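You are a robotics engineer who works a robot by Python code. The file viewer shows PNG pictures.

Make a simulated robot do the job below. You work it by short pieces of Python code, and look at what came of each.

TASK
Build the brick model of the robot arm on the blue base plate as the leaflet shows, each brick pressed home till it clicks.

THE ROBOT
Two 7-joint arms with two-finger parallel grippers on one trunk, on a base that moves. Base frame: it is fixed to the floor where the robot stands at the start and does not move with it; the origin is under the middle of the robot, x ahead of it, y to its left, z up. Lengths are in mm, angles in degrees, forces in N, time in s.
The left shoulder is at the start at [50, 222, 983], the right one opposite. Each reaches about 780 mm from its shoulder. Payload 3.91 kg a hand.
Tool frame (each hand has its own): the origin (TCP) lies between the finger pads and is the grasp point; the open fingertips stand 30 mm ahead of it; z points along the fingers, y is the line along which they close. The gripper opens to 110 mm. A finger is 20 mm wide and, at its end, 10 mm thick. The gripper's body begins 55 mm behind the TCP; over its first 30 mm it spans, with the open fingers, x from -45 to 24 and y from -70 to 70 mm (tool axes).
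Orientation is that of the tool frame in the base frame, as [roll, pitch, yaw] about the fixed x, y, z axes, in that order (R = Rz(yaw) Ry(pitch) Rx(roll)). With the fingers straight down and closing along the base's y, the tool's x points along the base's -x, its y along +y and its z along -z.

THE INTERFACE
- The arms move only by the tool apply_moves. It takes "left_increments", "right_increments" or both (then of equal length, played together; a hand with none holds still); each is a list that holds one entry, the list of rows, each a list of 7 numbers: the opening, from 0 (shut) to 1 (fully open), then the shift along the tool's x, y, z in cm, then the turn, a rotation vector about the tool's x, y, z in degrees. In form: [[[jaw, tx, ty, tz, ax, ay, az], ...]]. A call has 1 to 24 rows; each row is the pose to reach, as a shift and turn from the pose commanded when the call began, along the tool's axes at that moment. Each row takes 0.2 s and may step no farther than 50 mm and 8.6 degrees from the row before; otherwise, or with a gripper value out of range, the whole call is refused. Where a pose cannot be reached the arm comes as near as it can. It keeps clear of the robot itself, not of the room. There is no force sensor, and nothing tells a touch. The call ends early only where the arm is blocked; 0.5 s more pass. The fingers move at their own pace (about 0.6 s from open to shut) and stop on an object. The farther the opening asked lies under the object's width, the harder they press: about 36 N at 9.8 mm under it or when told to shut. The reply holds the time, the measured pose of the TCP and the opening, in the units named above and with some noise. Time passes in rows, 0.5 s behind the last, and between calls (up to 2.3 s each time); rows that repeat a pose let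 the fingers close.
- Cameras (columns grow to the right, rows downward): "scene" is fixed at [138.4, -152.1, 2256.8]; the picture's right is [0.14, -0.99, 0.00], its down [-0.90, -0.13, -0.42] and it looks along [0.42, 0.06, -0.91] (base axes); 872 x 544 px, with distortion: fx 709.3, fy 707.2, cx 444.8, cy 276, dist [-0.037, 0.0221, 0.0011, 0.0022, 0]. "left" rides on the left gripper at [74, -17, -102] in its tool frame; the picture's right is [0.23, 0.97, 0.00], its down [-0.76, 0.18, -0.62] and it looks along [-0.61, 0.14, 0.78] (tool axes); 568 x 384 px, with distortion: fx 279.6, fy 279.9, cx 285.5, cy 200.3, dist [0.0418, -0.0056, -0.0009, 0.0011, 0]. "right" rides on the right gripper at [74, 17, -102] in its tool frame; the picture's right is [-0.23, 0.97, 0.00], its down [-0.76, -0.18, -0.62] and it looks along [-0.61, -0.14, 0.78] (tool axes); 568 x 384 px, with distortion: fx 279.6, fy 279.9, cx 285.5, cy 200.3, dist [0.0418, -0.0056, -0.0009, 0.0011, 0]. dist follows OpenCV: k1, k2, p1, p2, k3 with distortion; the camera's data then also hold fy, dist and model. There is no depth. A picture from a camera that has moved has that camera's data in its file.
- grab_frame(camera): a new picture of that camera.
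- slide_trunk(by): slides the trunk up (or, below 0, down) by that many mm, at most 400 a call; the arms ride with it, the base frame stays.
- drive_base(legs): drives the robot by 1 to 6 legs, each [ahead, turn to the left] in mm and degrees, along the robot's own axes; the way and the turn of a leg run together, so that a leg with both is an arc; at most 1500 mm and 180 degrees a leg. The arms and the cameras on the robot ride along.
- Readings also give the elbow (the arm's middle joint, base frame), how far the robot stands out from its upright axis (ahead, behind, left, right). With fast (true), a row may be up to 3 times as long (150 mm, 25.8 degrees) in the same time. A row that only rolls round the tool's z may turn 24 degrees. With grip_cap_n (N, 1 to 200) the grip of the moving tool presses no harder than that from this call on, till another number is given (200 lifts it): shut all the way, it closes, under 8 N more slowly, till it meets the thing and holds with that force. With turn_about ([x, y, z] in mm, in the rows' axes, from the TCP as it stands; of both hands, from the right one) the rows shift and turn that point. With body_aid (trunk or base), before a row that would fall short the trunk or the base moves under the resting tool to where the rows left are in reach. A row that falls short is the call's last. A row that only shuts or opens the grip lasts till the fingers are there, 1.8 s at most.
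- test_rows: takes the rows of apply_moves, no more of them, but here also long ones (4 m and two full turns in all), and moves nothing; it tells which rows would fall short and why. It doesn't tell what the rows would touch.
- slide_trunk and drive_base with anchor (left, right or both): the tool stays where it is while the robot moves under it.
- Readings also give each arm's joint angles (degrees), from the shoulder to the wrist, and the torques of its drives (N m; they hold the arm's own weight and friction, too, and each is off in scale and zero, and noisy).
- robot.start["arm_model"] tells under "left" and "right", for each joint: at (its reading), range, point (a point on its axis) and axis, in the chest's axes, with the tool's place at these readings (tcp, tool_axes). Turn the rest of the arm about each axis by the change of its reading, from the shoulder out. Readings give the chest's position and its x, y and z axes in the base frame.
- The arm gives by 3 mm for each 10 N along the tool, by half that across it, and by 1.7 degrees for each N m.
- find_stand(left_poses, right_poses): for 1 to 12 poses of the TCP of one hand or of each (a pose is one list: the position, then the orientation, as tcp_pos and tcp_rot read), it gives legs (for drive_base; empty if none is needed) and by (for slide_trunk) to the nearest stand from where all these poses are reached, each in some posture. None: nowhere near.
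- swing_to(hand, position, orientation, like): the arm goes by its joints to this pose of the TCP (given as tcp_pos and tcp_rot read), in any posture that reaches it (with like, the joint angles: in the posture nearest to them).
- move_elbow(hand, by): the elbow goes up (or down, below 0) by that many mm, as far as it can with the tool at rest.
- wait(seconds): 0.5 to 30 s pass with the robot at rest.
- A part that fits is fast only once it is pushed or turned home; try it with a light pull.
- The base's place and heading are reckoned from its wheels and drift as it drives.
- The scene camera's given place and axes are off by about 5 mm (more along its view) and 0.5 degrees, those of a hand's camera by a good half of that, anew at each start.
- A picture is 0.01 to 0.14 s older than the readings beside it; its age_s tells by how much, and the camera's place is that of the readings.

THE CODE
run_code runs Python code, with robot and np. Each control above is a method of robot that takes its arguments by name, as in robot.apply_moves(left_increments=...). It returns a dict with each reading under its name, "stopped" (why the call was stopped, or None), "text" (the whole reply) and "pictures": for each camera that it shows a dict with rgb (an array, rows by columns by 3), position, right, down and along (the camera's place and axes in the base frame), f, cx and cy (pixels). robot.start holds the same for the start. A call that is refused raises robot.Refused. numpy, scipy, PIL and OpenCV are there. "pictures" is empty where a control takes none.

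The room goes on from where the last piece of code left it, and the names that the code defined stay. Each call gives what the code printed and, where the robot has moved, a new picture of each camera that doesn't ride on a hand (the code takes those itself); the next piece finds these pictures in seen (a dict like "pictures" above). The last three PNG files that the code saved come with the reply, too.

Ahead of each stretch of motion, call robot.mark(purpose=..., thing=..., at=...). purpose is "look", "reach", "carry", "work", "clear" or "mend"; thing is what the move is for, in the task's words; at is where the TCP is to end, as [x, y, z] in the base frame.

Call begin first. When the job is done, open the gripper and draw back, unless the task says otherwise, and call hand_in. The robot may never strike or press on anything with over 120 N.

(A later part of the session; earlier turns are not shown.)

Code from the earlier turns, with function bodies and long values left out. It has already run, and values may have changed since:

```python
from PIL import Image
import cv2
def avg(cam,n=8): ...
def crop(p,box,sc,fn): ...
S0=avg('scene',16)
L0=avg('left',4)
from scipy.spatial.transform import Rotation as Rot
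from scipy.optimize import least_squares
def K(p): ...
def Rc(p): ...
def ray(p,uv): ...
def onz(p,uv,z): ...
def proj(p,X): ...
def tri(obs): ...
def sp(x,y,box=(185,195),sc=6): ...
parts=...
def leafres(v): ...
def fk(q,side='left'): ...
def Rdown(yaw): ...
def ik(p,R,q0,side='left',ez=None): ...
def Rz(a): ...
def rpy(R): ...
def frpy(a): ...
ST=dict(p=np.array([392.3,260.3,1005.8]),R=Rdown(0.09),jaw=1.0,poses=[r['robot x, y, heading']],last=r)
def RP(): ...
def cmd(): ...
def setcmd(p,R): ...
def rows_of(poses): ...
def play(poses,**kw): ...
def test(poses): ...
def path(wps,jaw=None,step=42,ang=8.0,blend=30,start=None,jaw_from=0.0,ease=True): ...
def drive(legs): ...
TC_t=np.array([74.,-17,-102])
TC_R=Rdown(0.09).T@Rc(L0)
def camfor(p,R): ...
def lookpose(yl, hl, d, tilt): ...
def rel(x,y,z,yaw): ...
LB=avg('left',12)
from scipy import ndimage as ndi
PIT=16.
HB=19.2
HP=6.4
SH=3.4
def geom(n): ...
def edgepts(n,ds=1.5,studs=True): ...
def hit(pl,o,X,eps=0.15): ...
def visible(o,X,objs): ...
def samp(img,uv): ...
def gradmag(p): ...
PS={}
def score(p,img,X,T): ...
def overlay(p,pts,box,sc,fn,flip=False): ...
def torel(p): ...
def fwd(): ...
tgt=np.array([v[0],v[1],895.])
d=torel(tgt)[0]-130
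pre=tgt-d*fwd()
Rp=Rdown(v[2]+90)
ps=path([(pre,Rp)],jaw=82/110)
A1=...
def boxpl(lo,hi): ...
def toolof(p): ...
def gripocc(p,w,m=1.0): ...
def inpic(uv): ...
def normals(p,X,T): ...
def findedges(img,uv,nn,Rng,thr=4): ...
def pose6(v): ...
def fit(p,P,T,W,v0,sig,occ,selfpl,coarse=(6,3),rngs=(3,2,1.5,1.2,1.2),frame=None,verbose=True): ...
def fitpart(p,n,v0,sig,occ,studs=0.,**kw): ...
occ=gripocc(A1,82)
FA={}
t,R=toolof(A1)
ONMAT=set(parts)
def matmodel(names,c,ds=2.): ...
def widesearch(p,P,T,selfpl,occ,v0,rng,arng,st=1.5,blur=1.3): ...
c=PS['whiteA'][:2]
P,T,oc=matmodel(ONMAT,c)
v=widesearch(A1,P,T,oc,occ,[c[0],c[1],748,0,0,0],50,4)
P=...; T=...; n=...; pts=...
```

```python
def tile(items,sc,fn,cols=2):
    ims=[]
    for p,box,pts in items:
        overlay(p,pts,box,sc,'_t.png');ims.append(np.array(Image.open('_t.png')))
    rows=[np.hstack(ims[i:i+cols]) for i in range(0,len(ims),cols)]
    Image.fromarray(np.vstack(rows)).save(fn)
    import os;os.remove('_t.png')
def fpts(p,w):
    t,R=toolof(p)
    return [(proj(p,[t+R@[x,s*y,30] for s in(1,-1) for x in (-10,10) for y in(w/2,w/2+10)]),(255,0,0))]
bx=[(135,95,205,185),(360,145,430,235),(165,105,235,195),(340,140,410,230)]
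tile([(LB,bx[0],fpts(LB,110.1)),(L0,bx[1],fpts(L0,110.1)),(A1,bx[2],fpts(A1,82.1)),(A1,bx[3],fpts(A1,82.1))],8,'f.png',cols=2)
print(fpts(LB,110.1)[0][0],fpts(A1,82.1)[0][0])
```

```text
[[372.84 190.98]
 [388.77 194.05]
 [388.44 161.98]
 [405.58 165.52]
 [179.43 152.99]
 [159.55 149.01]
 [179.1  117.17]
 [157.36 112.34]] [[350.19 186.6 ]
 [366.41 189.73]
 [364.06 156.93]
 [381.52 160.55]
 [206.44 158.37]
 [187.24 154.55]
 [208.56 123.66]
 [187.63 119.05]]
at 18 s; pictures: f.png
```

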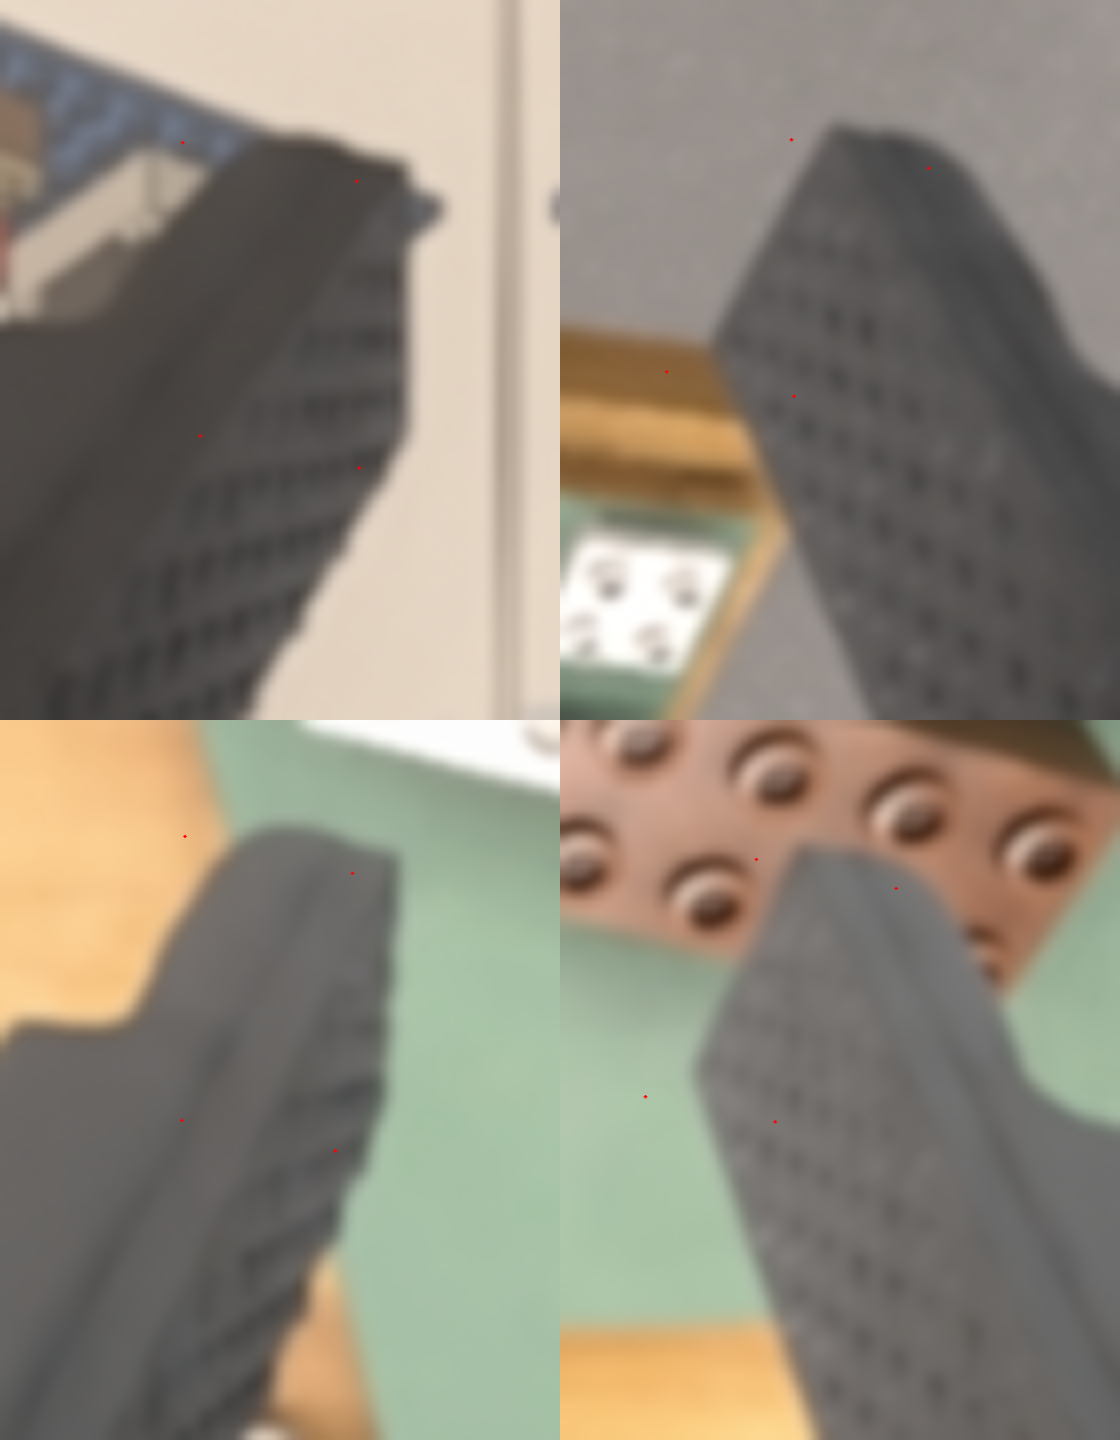

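```python
def tp(b,x,y,sc=8): return np.array([b[0]+(x+.5)/sc-.5,b[1]+(y+.5)/sc-.5])
FO=[((1,-55.05),tp(bx[0],409,160)),((-1,-55.05),tp(bx[0],410,437)),((1,55.05),tp(bx[1],276,120)),((-1,55.05),tp(bx[1],152,343)),((1,-41.05),tp(bx[2],401,133)),((1,41.05),tp(bx[3],241,123)),((-1,41.05),tp(bx[3],132,353))]
def toolcam(x):
    c=dict(L0);M=Rot.from_rotvec(np.radians(x[3:6])).as_matrix()@TC_R;c.update(position=TC_t+x[:3],right=M[:,0],down=M[:,1],along=M[:,2]);return c
def fres(x):
    c=toolcam(x)
    return np.r_[np.concatenate([proj(c,[s*x[6],y+np.sign(y)*x[7],30])[0]-uv for (s,y),uv in FO])/.4,x[:3]/3,x[3:6]/.3,x[7]/.3]
r=least_squares(fres,[0,0,0,0,0,0,10,0]);print(r.x,r.fun*.4);print(np.sqrt(np.diag(np.linalg.inv(r.jac.T@r.jac))))
CAL=r.x[:6].copy()
def fix(p,cal=None):
    cal=CAL if cal is None else cal
    t,R=toolof(p) if 'tool' not in p else p['tool']
    q=dict(p);M=R@Rot.from_rotvec(np.radians(cal[3:6])).as_matrix()@TC_R
    q.update(position=t+R@(TC_t+cal[:3]),right=M[:,0],down=M[:,1],along=M[:,2],tool=(t,R));return q
def gripocc(p,w,m=1.0):
    t,R=p['tool'];o=[]
    for s in(1,-1):
        for (z0,z1,th,hw) in((12,30,11,10.3),(-60,14,20,12)):
            ys=sorted([s*(w/2-m),s*(w/2+th+m)])
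            o.append((boxpl([-hw-m,ys[0],z0],[hw+m,ys[1],z1+m]),t,R))
    o.append((boxpl([-50,-75,-90],[27,75,-52]),t,R))
    return o
A1=fix(A1);occ=gripocc(A1,82)
for n in('whiteA','brown24','grey24','blue12','greyA'):
    v=FA[n]['v'];f=fitpart(A1,n,v,[50,50,10,10,.01,.01],occ,coarse=(6,2));FA[n]=f
    print(n,f['v'],f['rms'].round(2),f['n'],f['sd'])
print(A1['tool'][0],rpy(A1['tool'][1]),cmd()[0],rpy(cmd()[1]))
```

```text
[-1.6  -2.48 -1.21  0.13 -0.07  0.02  9.6   0.09] [ 0.04  0.11 -0.27  0.03 -0.03  0.18  0.05  0.32  0.21 -0.    0.05 -0.28 -0.09 -0.37 -0.21 -0.33 -0.16  0.18 -0.1   0.03  0.11]
[0.77 0.77 0.81 0.24 0.28 0.14 0.11 0.26]
whiteA [ 840.5   127.89  759.67 -104.5     0.      0.  ] 0.23 269 [0.16 0.11 0.5  0.19 0.01 0.01]
brown24 [ 892.18  233.61  757.84 -106.72    0.      0.  ] 0.25 259 [0.37 0.23 0.77 0.24 0.01 0.01]
grey24 [ 916.64  357.81  759.52 -104.23    0.      0.  ] 0.38 301 [0.5  0.64 0.77 0.22 0.01 0.01]
blue12 [812.6  214.17 758.89 -48.77   0.    -0.  ] 0.27 149 [0.22 0.27 1.05 0.54 0.01 0.01]
greyA [843.03 352.04 758.58 -97.3    0.     0.  ] 0.33 172 [0.32 0.8  0.98 0.44 0.01 0.01]
[842.36 161.08 894.  ] [179.85   0.27 167.31] [842.55 161.54 895.  ] [180.     0.   167.52]
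at 18 s; pictures: none, as the robot has not moved
```

```python
def snap(n=12): return fix(avg('left',n))
v=FA['whiteA']['v'];Rp=Rdown(v[3]+90)
robot.mark(purpose='reach',thing='white 2x4 brick',at=[round(v[0]),round(v[1]),795])
play(path([([v[0],v[1],850],Rp),([v[0],v[1],826],Rp)],blend=15))
A2=snap();occ=gripocc(A2,82);pts=[];FB={}
for n in('whiteA','brown24','blue12'):
    f=fitpart(A2,n,FA[n]['v'],[50,50,10,10,.01,.01],occ,coarse=(4,2));FB[n]=f
    print(n,f['v'],f['rms'].round(2),f['n'],f['sd'])
    P,T,Kd=edgepts(n);pts+=[(f['uv'],(255,0,255)),(proj(A2,P[Kd==3]@f['R'].T+f['t']),(255,255,0))]
print(A2['tool'][0],rpy(A2['tool'][1]),cmd()[0],rpy(cmd()[1]))
overlay(A2,pts+fpts(A2,82),(150,0,538,250),4,'l.png',True)
```

```text
t 19.1 tcp [839.7, 128.9, 827.2] err [-0.8   1.01  1.2 ] rot err [ 0.14 -0.24 -0.3 ] w 82.1 q [106.9, 124.0, -129.2, 104.9, -106.7, 68.9, -120.5] stopped None
whiteA [ 839.65  128.11  759.65 -104.64    0.      0.  ] 0.09 2 [14.07 48.4   9.93  9.72  0.01  0.01]
brown24 [ 892.74  232.98  756.85 -106.76    0.      0.  ] 0.27 179 [0.5  0.56 0.66 0.21 0.01 0.01]
blue12 [812.31 212.85 758.37 -48.51   0.     0.  ] 0.38 146 [0.16 0.34 0.58 0.45 0.01 0.01]
[839.86 126.42 825.92] [179.93   0.15 165.18] [840.5  128.14 826.  ] [180.    0.  165.5]
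at 19 s; pictures: scene, l.png
```

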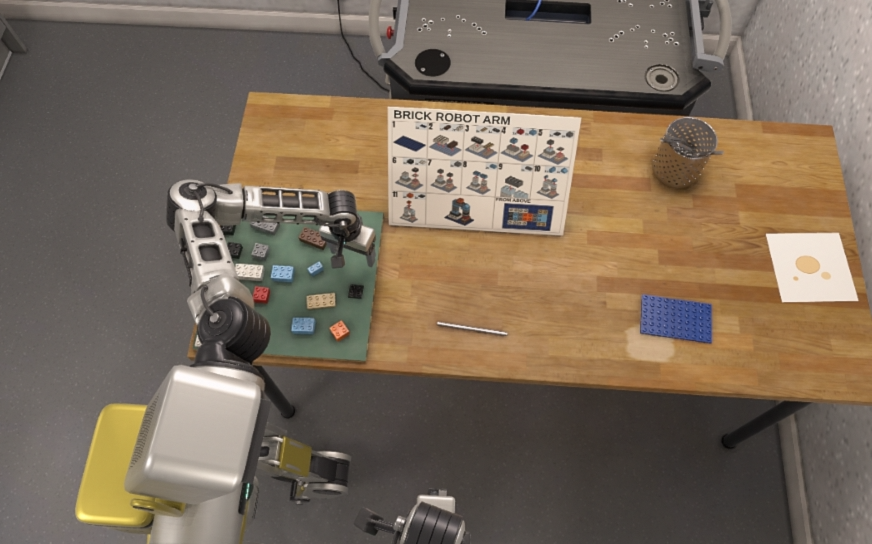

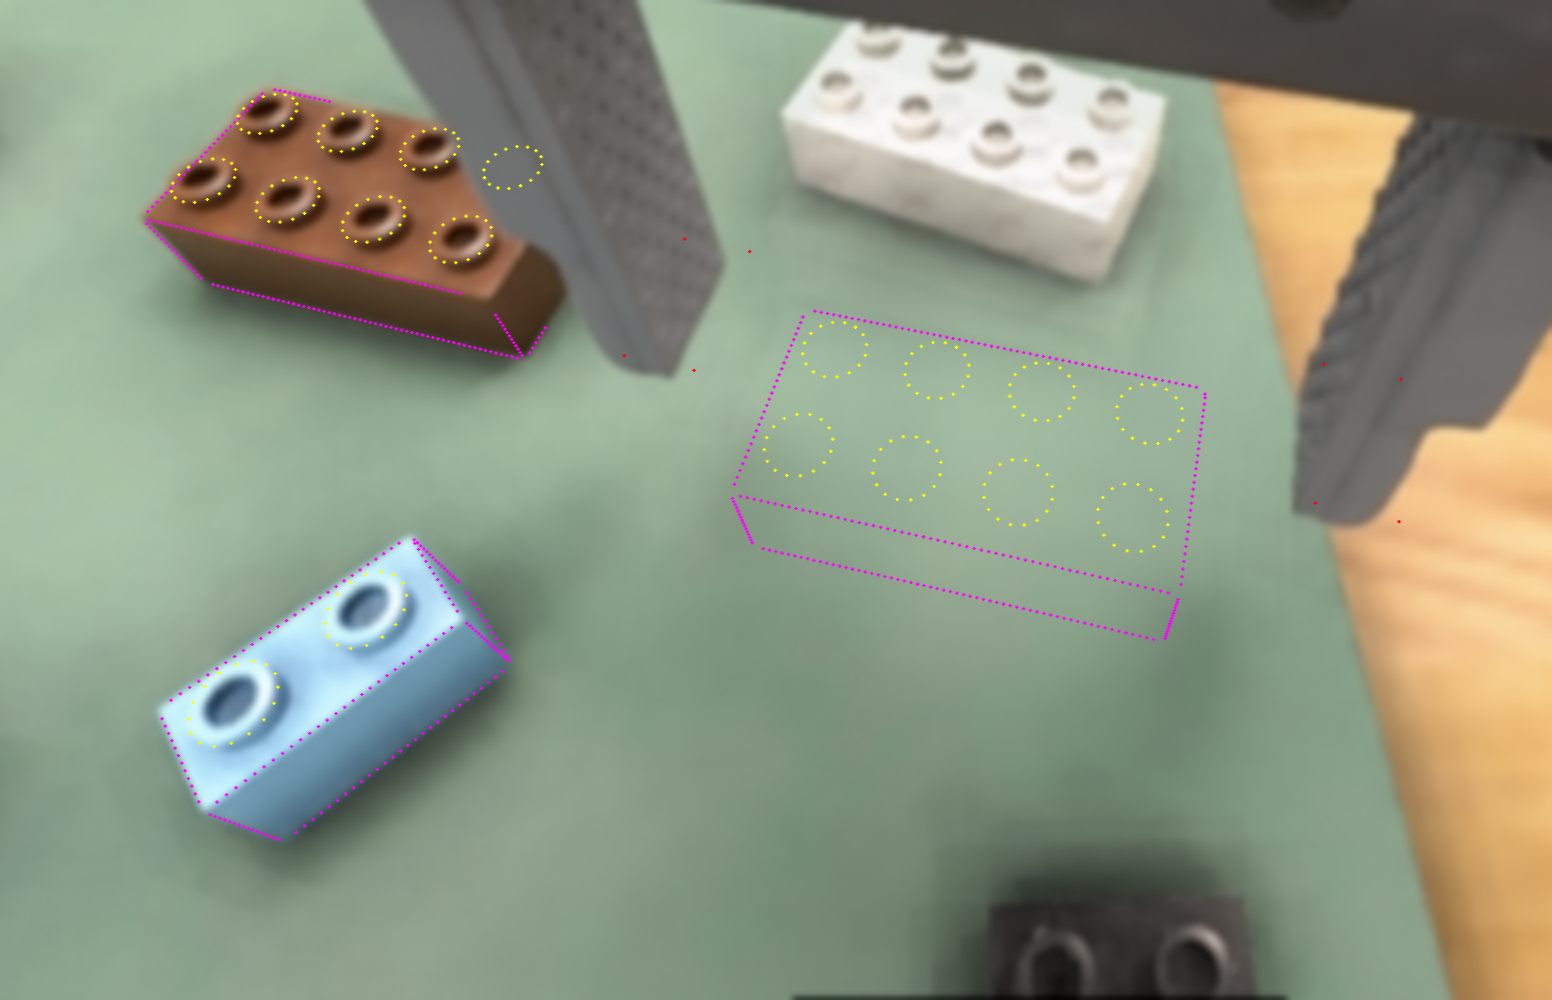

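```python
A2b=snap();occ=gripocc(A2b,82)
print(np.abs(A2b['rgb']-A2['rgb']).max())
def up(x,y,box,sc): return np.array([box[2]-(x+.5)/sc-.5,box[3]-(y+.5)/sc-.5])
a,b=onz(A2b,[up(783,113,(150,0,538,250),4),up(1110,220,(150,0,538,250),4)],758+HB)
ya=np.degrees(np.arctan2(*(b-a)[[1,0]]));c=(a+b)/2+Rz(ya)@[0,16,0];print(a,b,np.linalg.norm(a-b),ya,c)
f=fitpart(A2b,'whiteA',[c[0],c[1],758,ya,0,0],[50,50,10,10,.01,.01],occ,coarse=(4,2));FB['whiteA']=f
print(f['v'],f['rms'].round(2),f['n'],f['sd'])
P,T,Kd=edgepts('whiteA');pts=[(f['uv'],(255,0,255)),(proj(A2b,P[Kd==3]@f['R'].T+f['t']),(255,255,0))]
overlay(A2b,pts,(150,0,538,250),4,'l.png',True)
crop(avg('scene',4),(185,195,425,370),5,'mat.png')
```

```text
26.16666666666667
[907.09 162.92 777.2 ] [880.56 104.77 777.2 ] 63.9162468789655 -114.52809617191244 [908.38 127.2  777.2 ]
[ 907.87  127.5   757.84 -114.65    0.      0.  ] 0.29 200 [0.48 0.11 0.65 0.28 0.01 0.01]
at 19 s; pictures: l.png, mat.png
```

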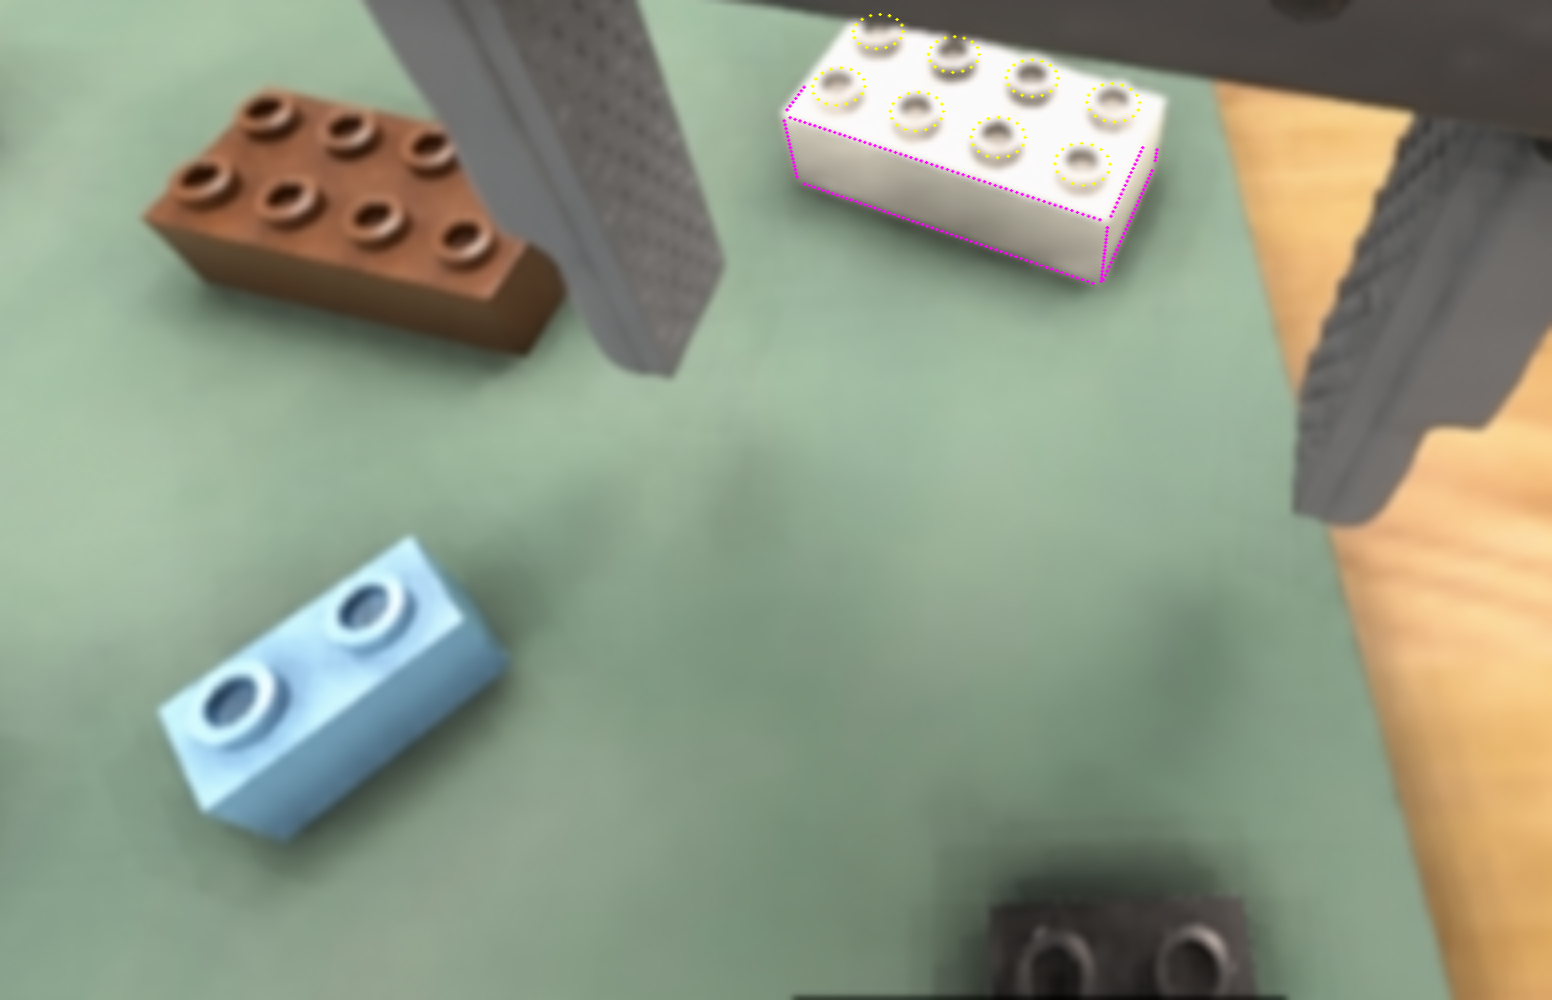

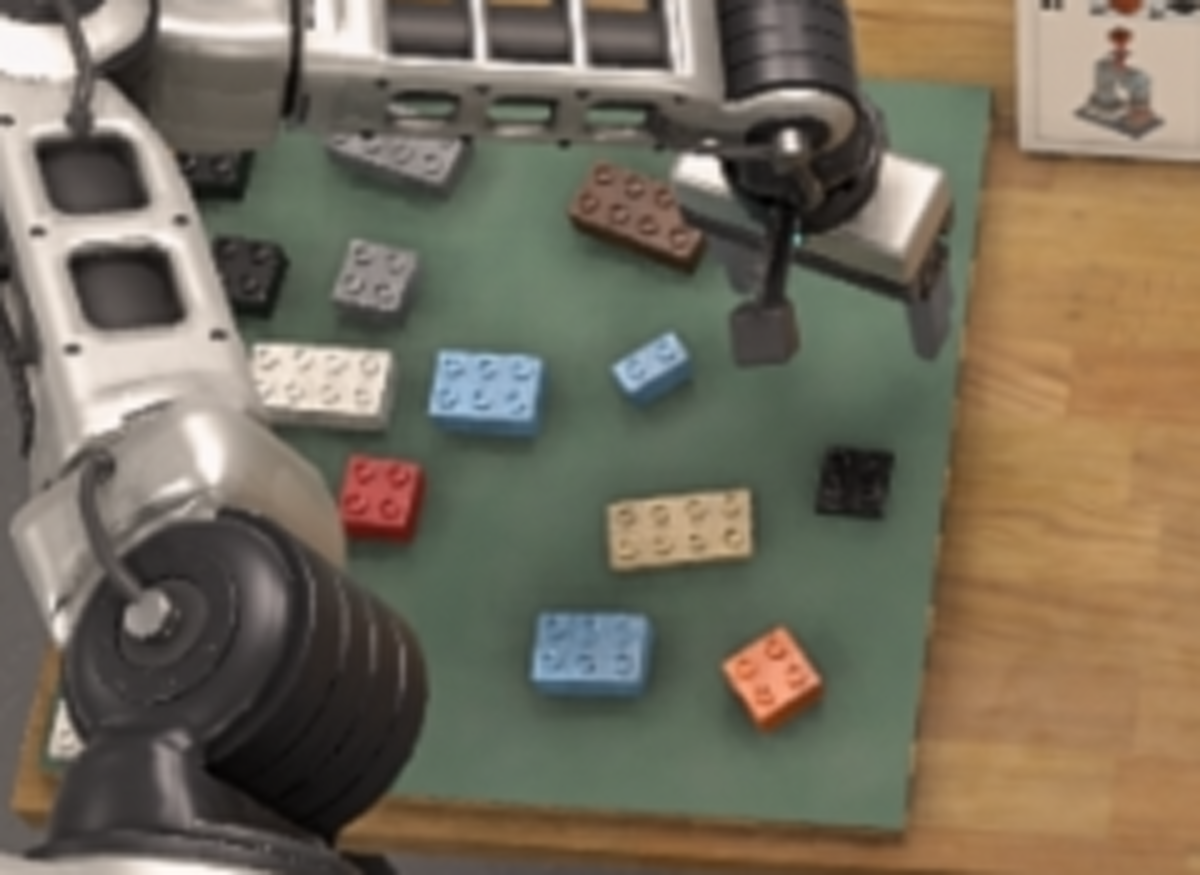

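```python
def snap(n=12):
    for i in range(3): robot.grab_frame(camera='left')
    return fix(avg('left',n))
def fpts(p,w):
    t,R=p['tool']
    return [(proj(p,[t+R@[x,s*y,30] for s in(1,-1) for x in (-9.6,9.6) for y in(w/2,)]),(255,0,0))]
v=FB['whiteA']['v'];Rp=Rdown(v[3]+90)
robot.mark(purpose='reach',thing='white 2x4 brick',at=[round(v[0]),round(v[1]),795])
play(path([([v[0],v[1],822],Rp)]))
A3=snap();occ=gripocc(A3,82);pts=[];FC={}
for n in('whiteA','brown24'):
    f=fitpart(A3,n,FB[n]['v'],[50,50,10,10,.01,.01],occ,coarse=(4,2));FC[n]=f
    print(n,f['v'],f['rms'].round(2),f['n'],f['sd'])
    P,T,Kd=edgepts(n);pts+=[(f['uv'],(255,0,255)),(proj(A3,P[Kd==3]@f['R'].T+f['t']),(255,255,0))]
print(A3['tool'][0],rpy(A3['tool'][1]),cmd()[0],rpy(cmd()[1]))
overlay(A3,pts+fpts(A3,82),(150,0,538,250),4,'l.png',True)
```

```text
t 20.4 tcp [907.0, 127.5, 823.1] err [-0.87 -0.    1.1 ] rot err [ 0.05 -0.13 -0.35] w 82.1 q [109.8, 118.0, -130.0, 88.0, -99.3, 67.5, -142.8] stopped None
whiteA [ 907.35  128.98  759.03 -114.88    0.      0.  ] 0.22 268 [0.12 0.07 0.26 0.16 0.01 0.01]
brown24 [ 892.45  233.81  756.45 -106.98    0.      0.  ] 0.5 263 [0.14 0.18 0.39 0.13 0.01 0.01]
[906.85 126.8  822.32] [179.82   0.21 155.1 ] [907.87 127.59 822.  ] [180.     0.   155.35]
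at 20 s; pictures: scene, l.png
```

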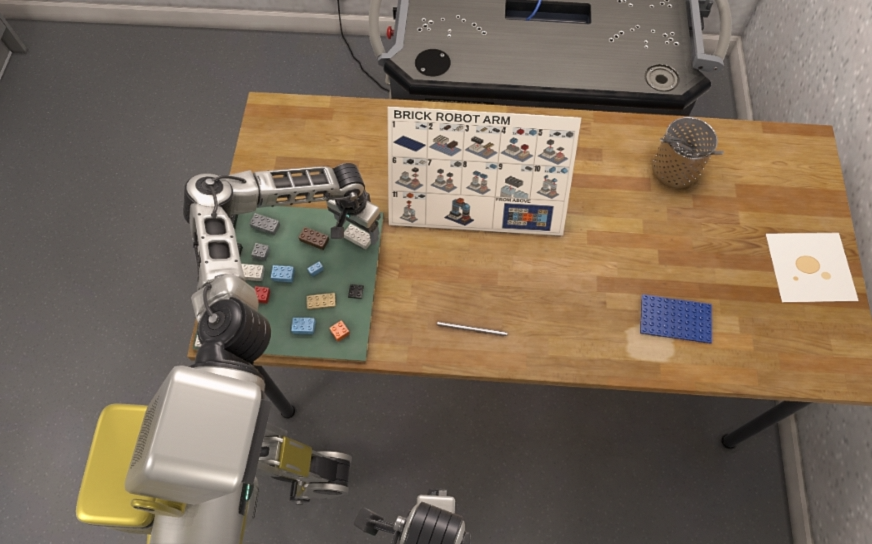

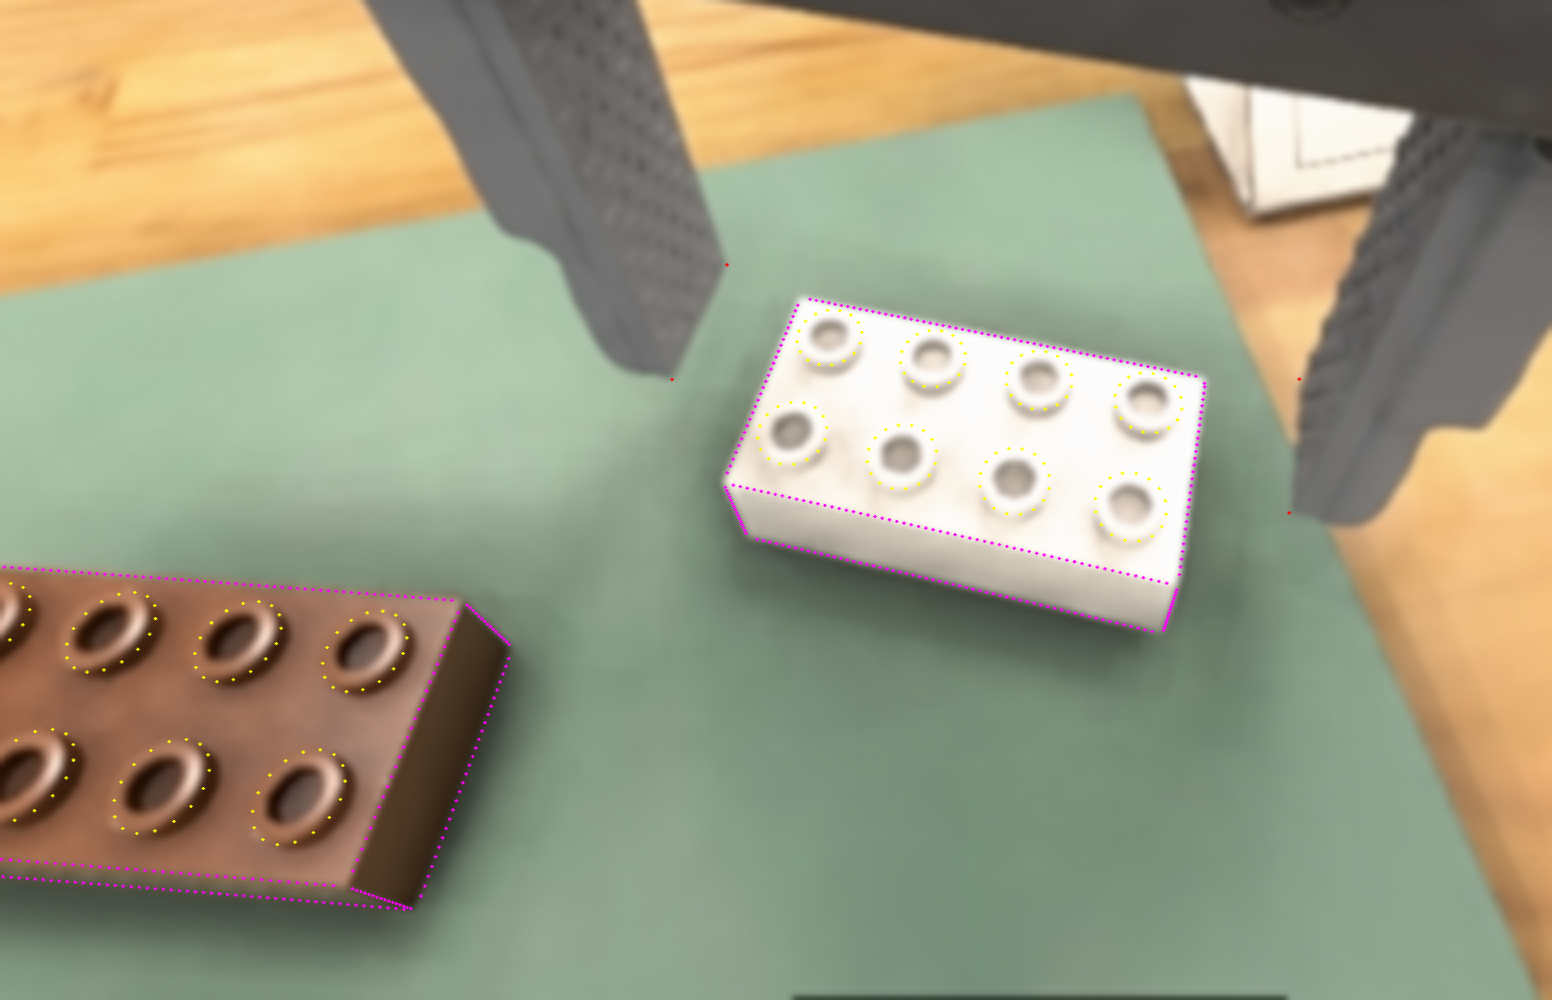

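```python
ZM=757.5
v=FC['whiteA']['v'];Rp=Rdown(v[3]+90+0.3);g=np.array([v[0]+1.0,v[1]+0.5,ZM+36])
ps=path([(g,Rp)],step=15)
play(ps+[(g,Rp,82/110),(g,Rp,50/110)])
A4=snap();w=ST['last']['left_grip_width'];occ=gripocc(A4,63.6,m=0.5)
def inhand(p,n,v0,w,sig=(3,1,2,1,.7,1.5),**kw):
    t,R=p['tool'];fr=(t,R@np.diag([1.,-1,-1]))   # x: tool x, z: up
    return fitpart(p,n,v0,sig,gripocc(p,w,m=0.5),frame=fr,**kw)
f=inhand(A4,'whiteA',[0,0,-36,90,0,0],63.6,coarse=(3,1));print(f['v'],f['rms'],f['n'],f['sd'])
print(A4['tool'][0],rpy(A4['tool'][1]))
P,T,Kd=edgepts('whiteA');pts=[(f['uv'],(255,0,255)),(proj(A4,P[Kd==3]@f['R'].T+f['t']),(255,255,0))]
overlay(A4,pts+fpts(A4,w),(170,70,410,230),6,'l.png',True)
```

```text
t 21.9 tcp [908.7, 127.6, 793.4] err [ 0.35 -1.88 -0.1 ] rot err [ 0.06 -0.36 -0.22] w 62.7 q [113.7, 116.5, -138.4, 84.3, -99.1, 62.4, -143.2] stopped None
[  0.5   -0.08 -34.11  90.11   0.5   -0.05] 0.20302349834455838 218 [0.15 0.15 0.25 0.29 0.28 0.54]
[907.91 127.85 793.99] [179.74   0.24 155.29]
at 22 s; pictures: scene, l.png
```

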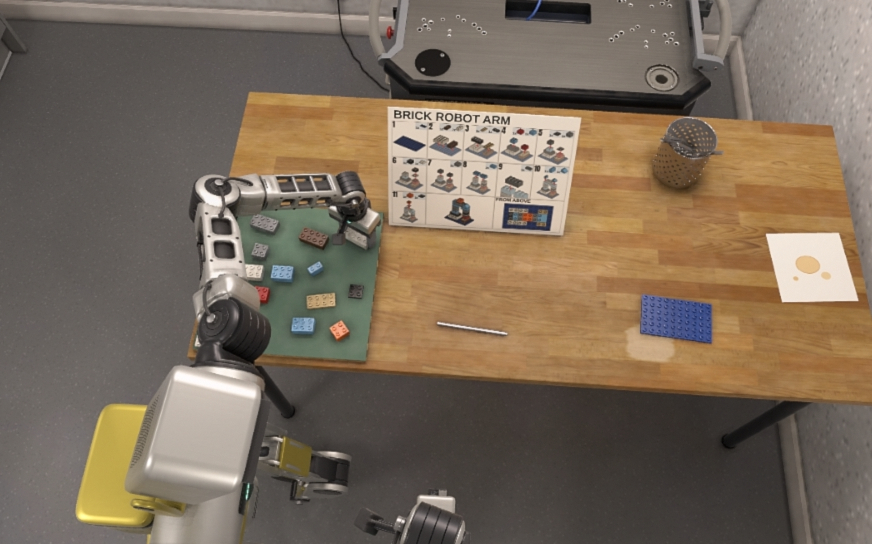

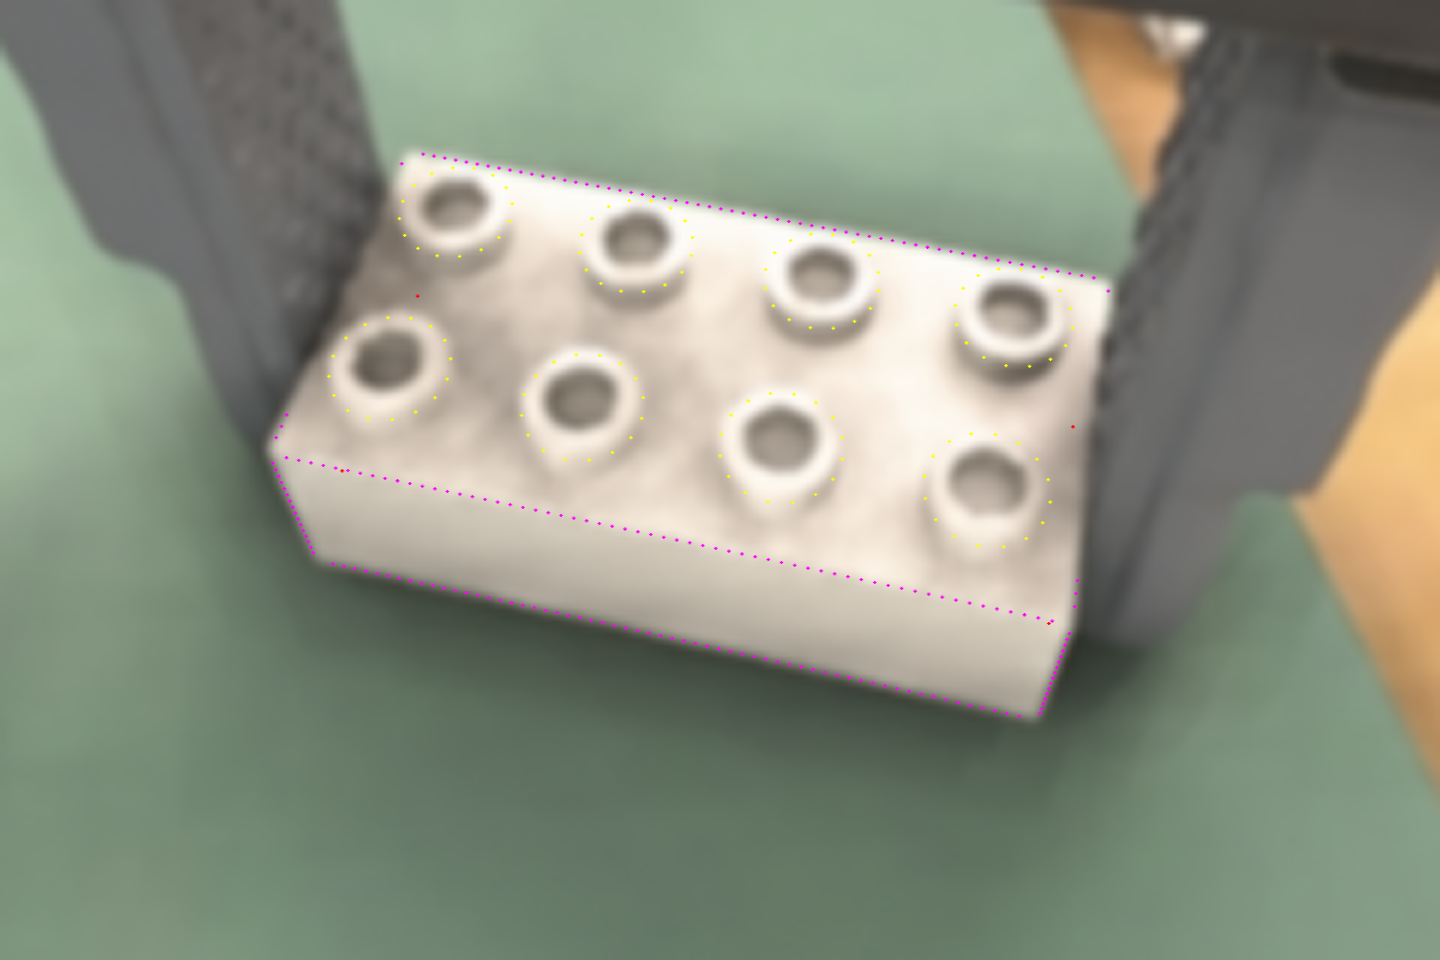

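```python
def holes(p,C,R,occ,rr=(1.6,4.0),pol=True):
    """C: predicted centres of stud tops; returns measured pixel centres, radius, rms, contrast"""
    th=np.linspace(0,2*np.pi,24,endpoint=False);D=np.c_[np.cos(th),np.sin(th),0*th]@R.T
    rs=np.arange(rr[0]-.4,rr[1]+.41,.1);out=[]
    lum=p['rgb']
    for c in C:
        ring=c+3.6*D
        if not(visible(p['position'],ring+R[:,2]*.3,occ).all() and inpic(proj(p,ring)).all()): out.append(None);continue
        c2=c.copy()
        for it in range(3):
            X=c2+rs[None,:,None]*D[:,None];I=samp(lum,proj(p,X.reshape(-1,3)).reshape(24,-1,2)).mean(2)
            g=ndi.gaussian_filter1d(I,2,axis=1,order=1,mode='nearest')[:,4:-4];r_=rs[4:-4]
            if it>0: g=g*np.exp(-.5*((r_-r0)/1.0)**2)
            i=g.argmax(1);gm=g.max(1);rad=r_[i];w0=np.clip(gm/np.percentile(gm,40).clip(.05),0,1)*((i>0)&(i<len(r_)-1))
            A=np.c_[np.cos(th),np.sin(th),np.ones(24)];w=w0+1e-6
            for k in range(4):
                x=np.linalg.lstsq(A*np.sqrt(w)[:,None],rad*np.sqrt(w),rcond=None)[0];e=rad-A@x;w=w0/(1+(e/.25)**2)+1e-6
            c2=c2+R@[x[0],x[1],0];r0=x[2]
        out.append(dict(uv=proj(p,c2)[0],r=r0,rms=np.sqrt((w0*e*e).sum()/max(w0.sum(),1e-6)),con=np.median(gm)*10,d=R.T@(c2-c),frac=(w0>.3).mean()))
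    return out
def studs(n):
    E,pl,st,h=geom(n);return np.c_[st,np.full(len(st),h+SH)]
for nm,p,n,ff,w in(('A4',A4,'whiteA',f,63.6),('A3',A3,'whiteA',FC['whiteA'],82),('A3',A3,'brown24',FC['brown24'],82),('A1',A1,'whiteA',FA['whiteA'],82),('A1',A1,'brown24',FA['brown24'],82),('A1',A1,'grey24',FA['grey24'],82),('A2b',A2b,'brown24',FB['brown24'],82)):
    S=studs(n);H=holes(p,S@ff['R'].T+ff['t'],ff['R'],gripocc(p,w,.3))
    ok=[i for i,h in enumerate(H) if h]
    uv=np.array([H[i]['uv'] for i in ok])
    v0=np.r_[ff['t'],rpy(ff['R'])[2]]
    r=least_squares(lambda v:(proj(p,S[ok]@Rz(v[3]).T+v[:3])-uv).ravel(),v0)
    print(nm,n,len(ok),'r',np.mean([H[i]['r'] for i in ok]).round(2),'rms',np.mean([H[i]['rms'] for i in ok]).round(2),'edge',v0,'holes',r.x,'res',r.fun.std().round(2))
```

```text
A4 whiteA 8 r 2.83 rms 0.06 edge [ 907.69  128.22  759.88 -114.6 ] holes [ 907.53  128.27  760.65 -114.78] res 0.08
A3 whiteA 8 r 2.81 rms 0.07 edge [ 907.35  128.98  759.03 -114.88] holes [ 907.57  128.98  759.26 -114.77] res 0.06
A3 brown24 7 r 2.92 rms 0.07 edge [ 892.45  233.81  756.45 -106.98] holes [ 891.59  232.78  759.47 -106.63] res 0.05
A1 whiteA 8 r 2.66 rms 0.13 edge [ 840.5   127.89  759.67 -104.5 ] holes [ 840.69  127.75  760.46 -104.51] res 0.12
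A1 brown24 6 r 2.6 rms 0.1 edge [ 892.18  233.61  757.84 -106.72] holes [ 892.11  233.59  759.36 -106.54] res 0.07
A1 grey24 8 r 2.33 rms 0.13 edge [ 916.64  357.81  759.52 -104.23] holes [ 916.77  358.02  760.12 -103.93] res 0.1
A2b brown24 4 r 2.57 rms 0.09 edge [ 892.74  232.98  756.85 -106.76] holes [ 891.45  231.73  759.4  -106.57] res 0.07
at 22 s; pictures: none, as the robot has not moved
```

```python
ZM=759.5
# scene -> wheel frame, as last registered
REG=dict(a=-2.2,s=np.r_[PS['whiteA'][:2],0],o=np.array([840.5,128,0]))
def s2o(v):
    q=Rz(REG['a'])@(np.r_[v[:2],0]-REG['s'])+REG['o'];return np.array([q[0],q[1],v[2]+REG['a']])
PLS=np.array([806.9,-590.6,-91.2])
# name: (centre column, centre row, level in plates, own yaw on the plate)
MODEL=dict(whiteA=(1.5,2.5,0,90),whiteB=(3.5,2.5,0,90),brown24=(7.5,2.5,0,90),tanP=(7.5,2.5,3,90),black24=(2.5,2.5,3,0),red=(7.5,2.5,4,0),blue22=(2.5,2.5,6,0),dgreyP=(7.5,2.5,7,0),greyA=(2.5,2.5,9,0),whiteP=(7.5,2.5,8,0),black22=(7.5,2.5,9,0),greyB=(2.5,2.5,12,0),greyC=(7.5,2.5,12,0),blue23B=(3,2.5,15,0),blue23A=(7,2.5,15,0),grey24=(4.5,2.5,18,0),blue12=(2,2.5,18,90),slope=(7.5,2.5,18,0),blackP=(4.5,2.5,21,0),orange=(4.5,2.5,22,0))
def seat(n):
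    c,r_,l,a=MODEL[n];return np.array([(c-4.5)*PIT,(r_-2.5)*PIT,HP*(1+l)]),Rz(a)
pl=s2o(PLS);tg=Rz(pl[2])@seat('whiteA')[0]+[pl[0],pl[1],0];tg[2]=875
d=torel(tg)[0]-400;pre=tg-d*fwd();Rq=Rdown(pl[2]+180);print(pl,tg,d,torel(pre))
p0,R0_=cmd()
ps=path([(p0+[0,0,60],R0_),(pre,Rq)],blend=35)
t=test(ps+[(pre-[0,0,90],Rq,.5)])
if 'every row' in t['text']:
    robot.mark(purpose='carry',thing='white 2x4 brick',at=[round(tg[0]),round(tg[1]),797])
    play(ps);drive([[d,0]])
    B1=snap();crop(B1['rgb'][::-1,::-1],(0,100,568,384),3,'l.png')
```

```text
[ 777.98 -625.35  -93.4 ] [ 780.83 -577.43  875.  ] 464.9298598508668 [400.   457.82 875.  ]
every row is in reach
t 25.9 tcp [755.6, -114.4, 874.7] err [-0.09 -1.22 -0.3 ] rot err [ 0.08 -0.31 -0.  ] w 62.7 q [99.3, 75.1, -124.2, 91.4, -88.2, 64.9, 8.8] stopped None
t 28.5 base [302.7, -202.8, -87.0] tcp [782.3, -577.6, 873.9] stopped None
at 28 s; pictures: scene, l.png
```

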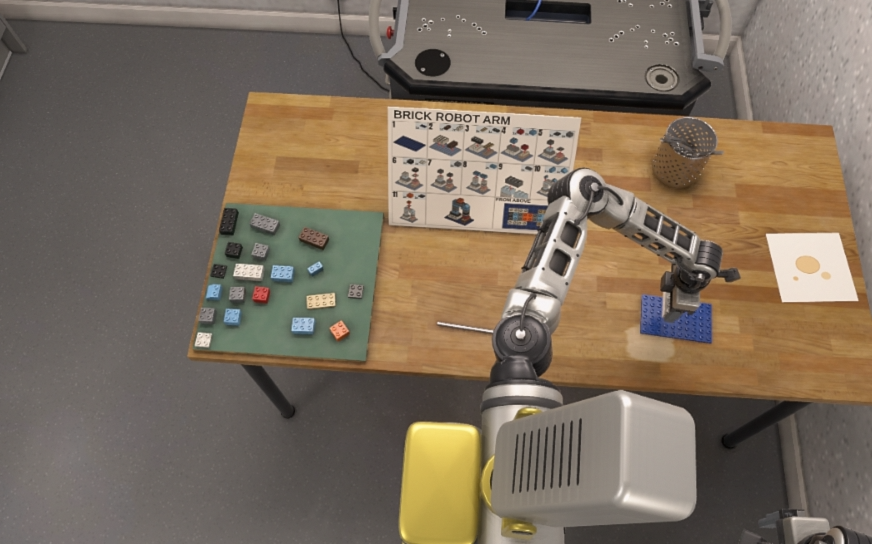

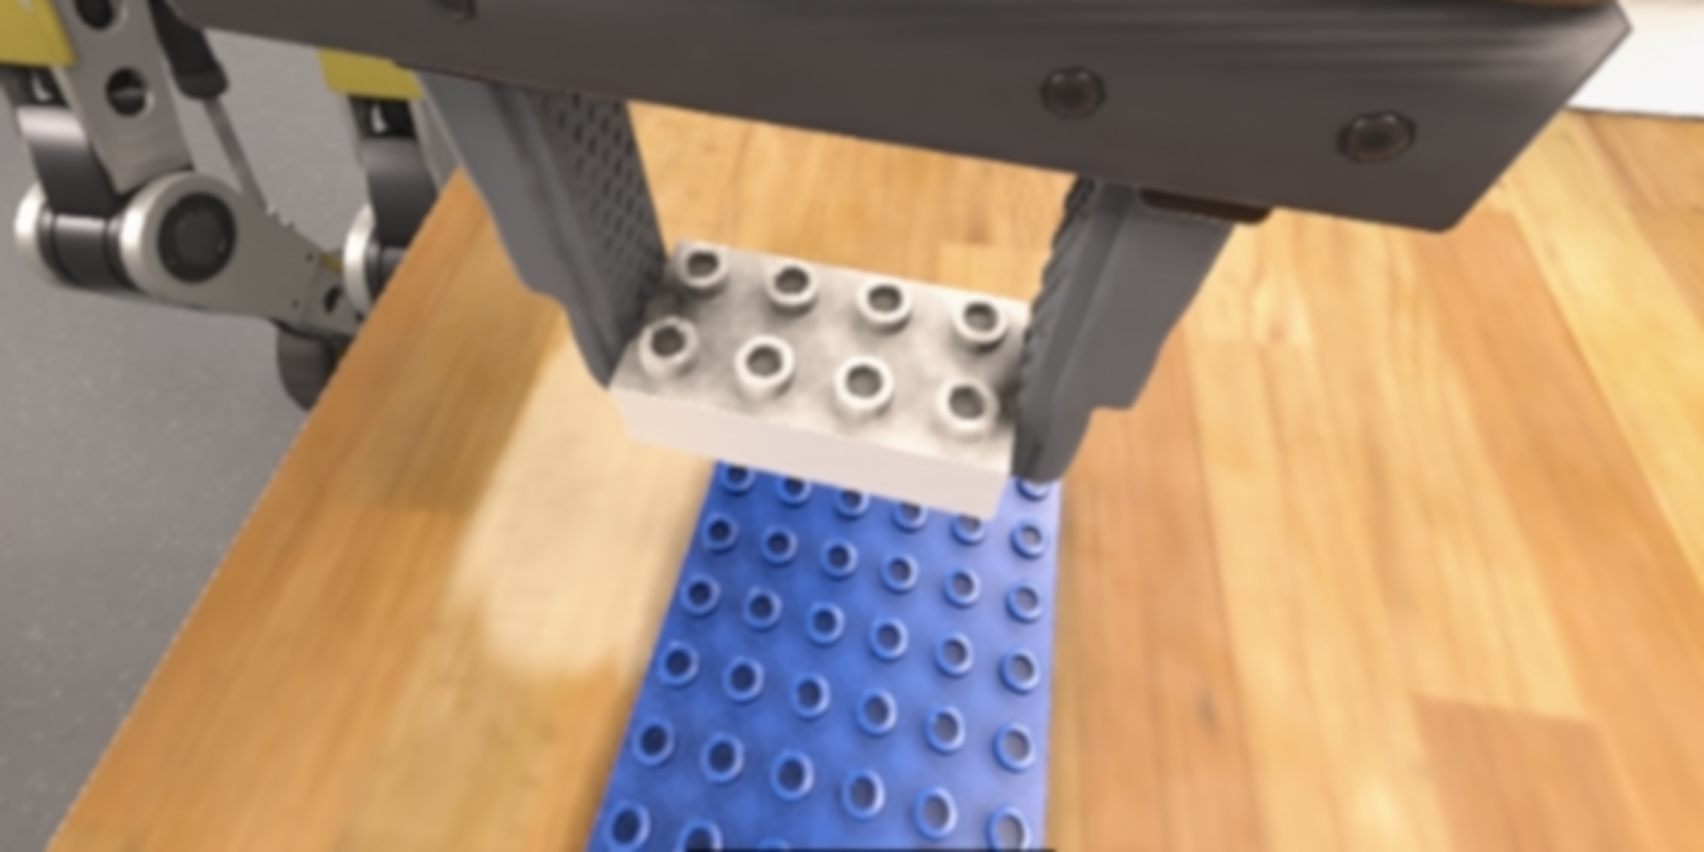

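```python
BUILT=[]
RI=2.85
def assembly(names=None):
    names=BUILT if names is None else names
    it=[('plate',np.zeros(3),np.eye(3))]+[(n,*seat(n)) for n in names]
    oc=[(geom(n)[1],t,R) for n,t,R in it];Ps=[];Ts=[];S=[];own=[]
    for n,t,R in it:
        P,T,Kd=edgepts(n,ds=1.5,studs=False);Ps.append(P@R.T+t);Ts.append(T@R.T)
        s=studs(n)@R.T+t
        for q in s:
            if not any(all(nn@(R2.T@(q-[0,0,1]-t2))<c for nn,c in pl) for pl,t2,R2 in oc): S.append(q);own.append(n)
    return np.vstack(Ps),np.vstack(Ts),np.array(S),oc,own
def rings(S,r=RI,m=10):
    th=np.linspace(0,2*np.pi,m,endpoint=False)
    P=(S[:,None]+r*np.c_[np.cos(th),np.sin(th),0*th][None]).reshape(-1,3)
    return P,np.tile(np.c_[-np.sin(th),np.cos(th),0*th],(len(S),1))
def holefit(p,S,v0,sig,occ,selfpl=(),frame=None,vinit=None,its=2):
    Ft,FR=frame if frame is not None else (np.zeros(3),np.eye(3))
    v0=np.array(v0,float);v=v0.copy() if vinit is None else np.array(vinit,float);sig=np.array(sig,float)
    def ps(v):
        t,R=pose6(v);return Ft+FR@t,FR@R
    for it in range(its):
        t,R=ps(v);oc=list(occ)+[(pl,t+R@t2,R@R2) for pl,t2,R2 in selfpl]
        H=holes(p,S@R.T+t,R,oc)
        ok=[i for i,h in enumerate(H) if h and 2.0<h['r']<3.5 and h['rms']<.45 and h['frac']>.6]
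        if len(ok)<2: return None
        uv=np.array([H[i]['uv'] for i in ok]);sd=np.array([.08+H[i]['rms'] for i in ok])
        def res(v):
            t,R=ps(v);return np.r_[((proj(p,S[ok]@R.T+t)-uv)/sd[:,None]).ravel(),(v-v0)/sig]
        def res2(v):
            e=res(v);k=len(e)-6;e[:k]=np.sign(e[:k])*np.sqrt(4*np.log1p(e[:k]**2/4));return e
        r=least_squares(res,v);r=least_squares(res2,r.x);v=r.x
    t,R=ps(v);e=proj(p,S[ok]@R.T+t)-uv
    return dict(v=v,t=t,R=R,uv=uv,S=S[ok],ok=ok,e=e,w=1/sd,rms=np.sqrt((e**2).mean()),n=len(ok),sd=np.sqrt(np.diag(np.linalg.inv(r.jac.T@r.jac))))
def upframe(p):
    t,R=p['tool'];return t,R@np.diag([1.,-1,-1])
h1=holefit(B1,studs('whiteA'),[0,0,-34,90,0,0],[3,1,3,1,.3,2],gripocc(B1,63.6,.3),frame=upframe(B1));print('hand',h1['v'],h1['rms'],h1['n'],h1['sd'])
h0=holefit(A4,studs('whiteA'),[0,0,-34,90,0,0],[3,1,3,1,.3,2],gripocc(A4,63.6,.3),frame=upframe(A4));print('hand at pick',h0['v'],h0['rms'],h0['n'],h0['sd'])
occ=gripocc(B1,63.6)+[(geom('whiteA')[1],h1['t'],h1['R'])]
P,T,S,oc,own=assembly();Pr,Tr=rings(S)
v=widesearch(B1,np.vstack([P,Pr]),np.vstack([T,Tr]),oc,occ,[pl[0],pl[1],757,pl[2],0,0],9,3,st=1,blur=.8);print(v,pl)
m1=holefit(B1,S,v,[20,20,10,5,2,2],occ,oc,its=3);print('plate',m1['v'],m1['rms'],m1['n'],m1['sd'])
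def showfit(p,items,box,sc,fn,occ):
    pts=[]
    for P,S,oc,f in items:
        X=P@f['R'].T+f['t'];o=[(pl,f['t']+f['R']@t2,f['R']@R2) for pl,t2,R2 in oc]+occ
        pts.append((proj(p,X[visible(p['position'],X,o)]),(255,0,255)))
        X=rings(S)[0]@f['R'].T+f['t'];pts.append((proj(p,X[visible(p['position'],X,o)]),(255,255,0)));pts.append((f['uv'],(0,255,0)))
    overlay(p,pts,box,sc,fn,True)
def single(n): return edgepts(n,studs=False)[0],studs(n),[(geom(n)[1],np.zeros(3),np.eye(3))]
showfit(B1,[(P,S,oc,m1),(*single('whiteA'),h1)],(150,0,450,230),5,'l.png',occ)
def ortho(p,t,R,ur,vr,s=2):
    U,V=np.meshgrid(np.arange(*ur,1/s),np.arange(*vr,1/s)[::-1]);X=np.c_[U.ravel(),V.ravel(),0*U.ravel()]@R.T+t
    uv=proj(p,X).reshape(*U.shape,2).astype(np.float32)
    return cv2.remap(p['rgb'].astype(np.float32),uv[...,0],uv[...,1],cv2.INTER_CUBIC)
a=ortho(S0,np.array([PLS[0]+4,PLS[1]-2,741]),Rz(PLS[2]),(-140,100),(-140,140),3);b=ortho(B1,m1['t'],m1['R'],(-140,100),(-140,140),3)
Image.fromarray(np.clip(np.hstack([a*1.25,b]),0,255).astype(np.uint8)).save('o.png')
```

```text
hand [  0.32  -0.11 -33.57  89.83   0.13  -0.36] 0.07585738945546873 8 [0.16 0.12 0.18 0.15 0.23 0.27]
hand at pick [  0.55  -0.13 -33.39  90.02  -0.06  -0.12] 0.0804186601481581 8 [0.16 0.12 0.18 0.15 0.23 0.27]
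[ 786.98 -621.35  757.    -93.4     0.      0.  ] [ 777.98 -625.35  -93.4 ]
plate [ 789.43 -619.23  747.5   -92.23    0.04   -0.25] 0.0758407069498839 24 [0.04 0.08 0.27 0.06 0.29 0.33]
at 28 s; pictures: l.png, o.png
```

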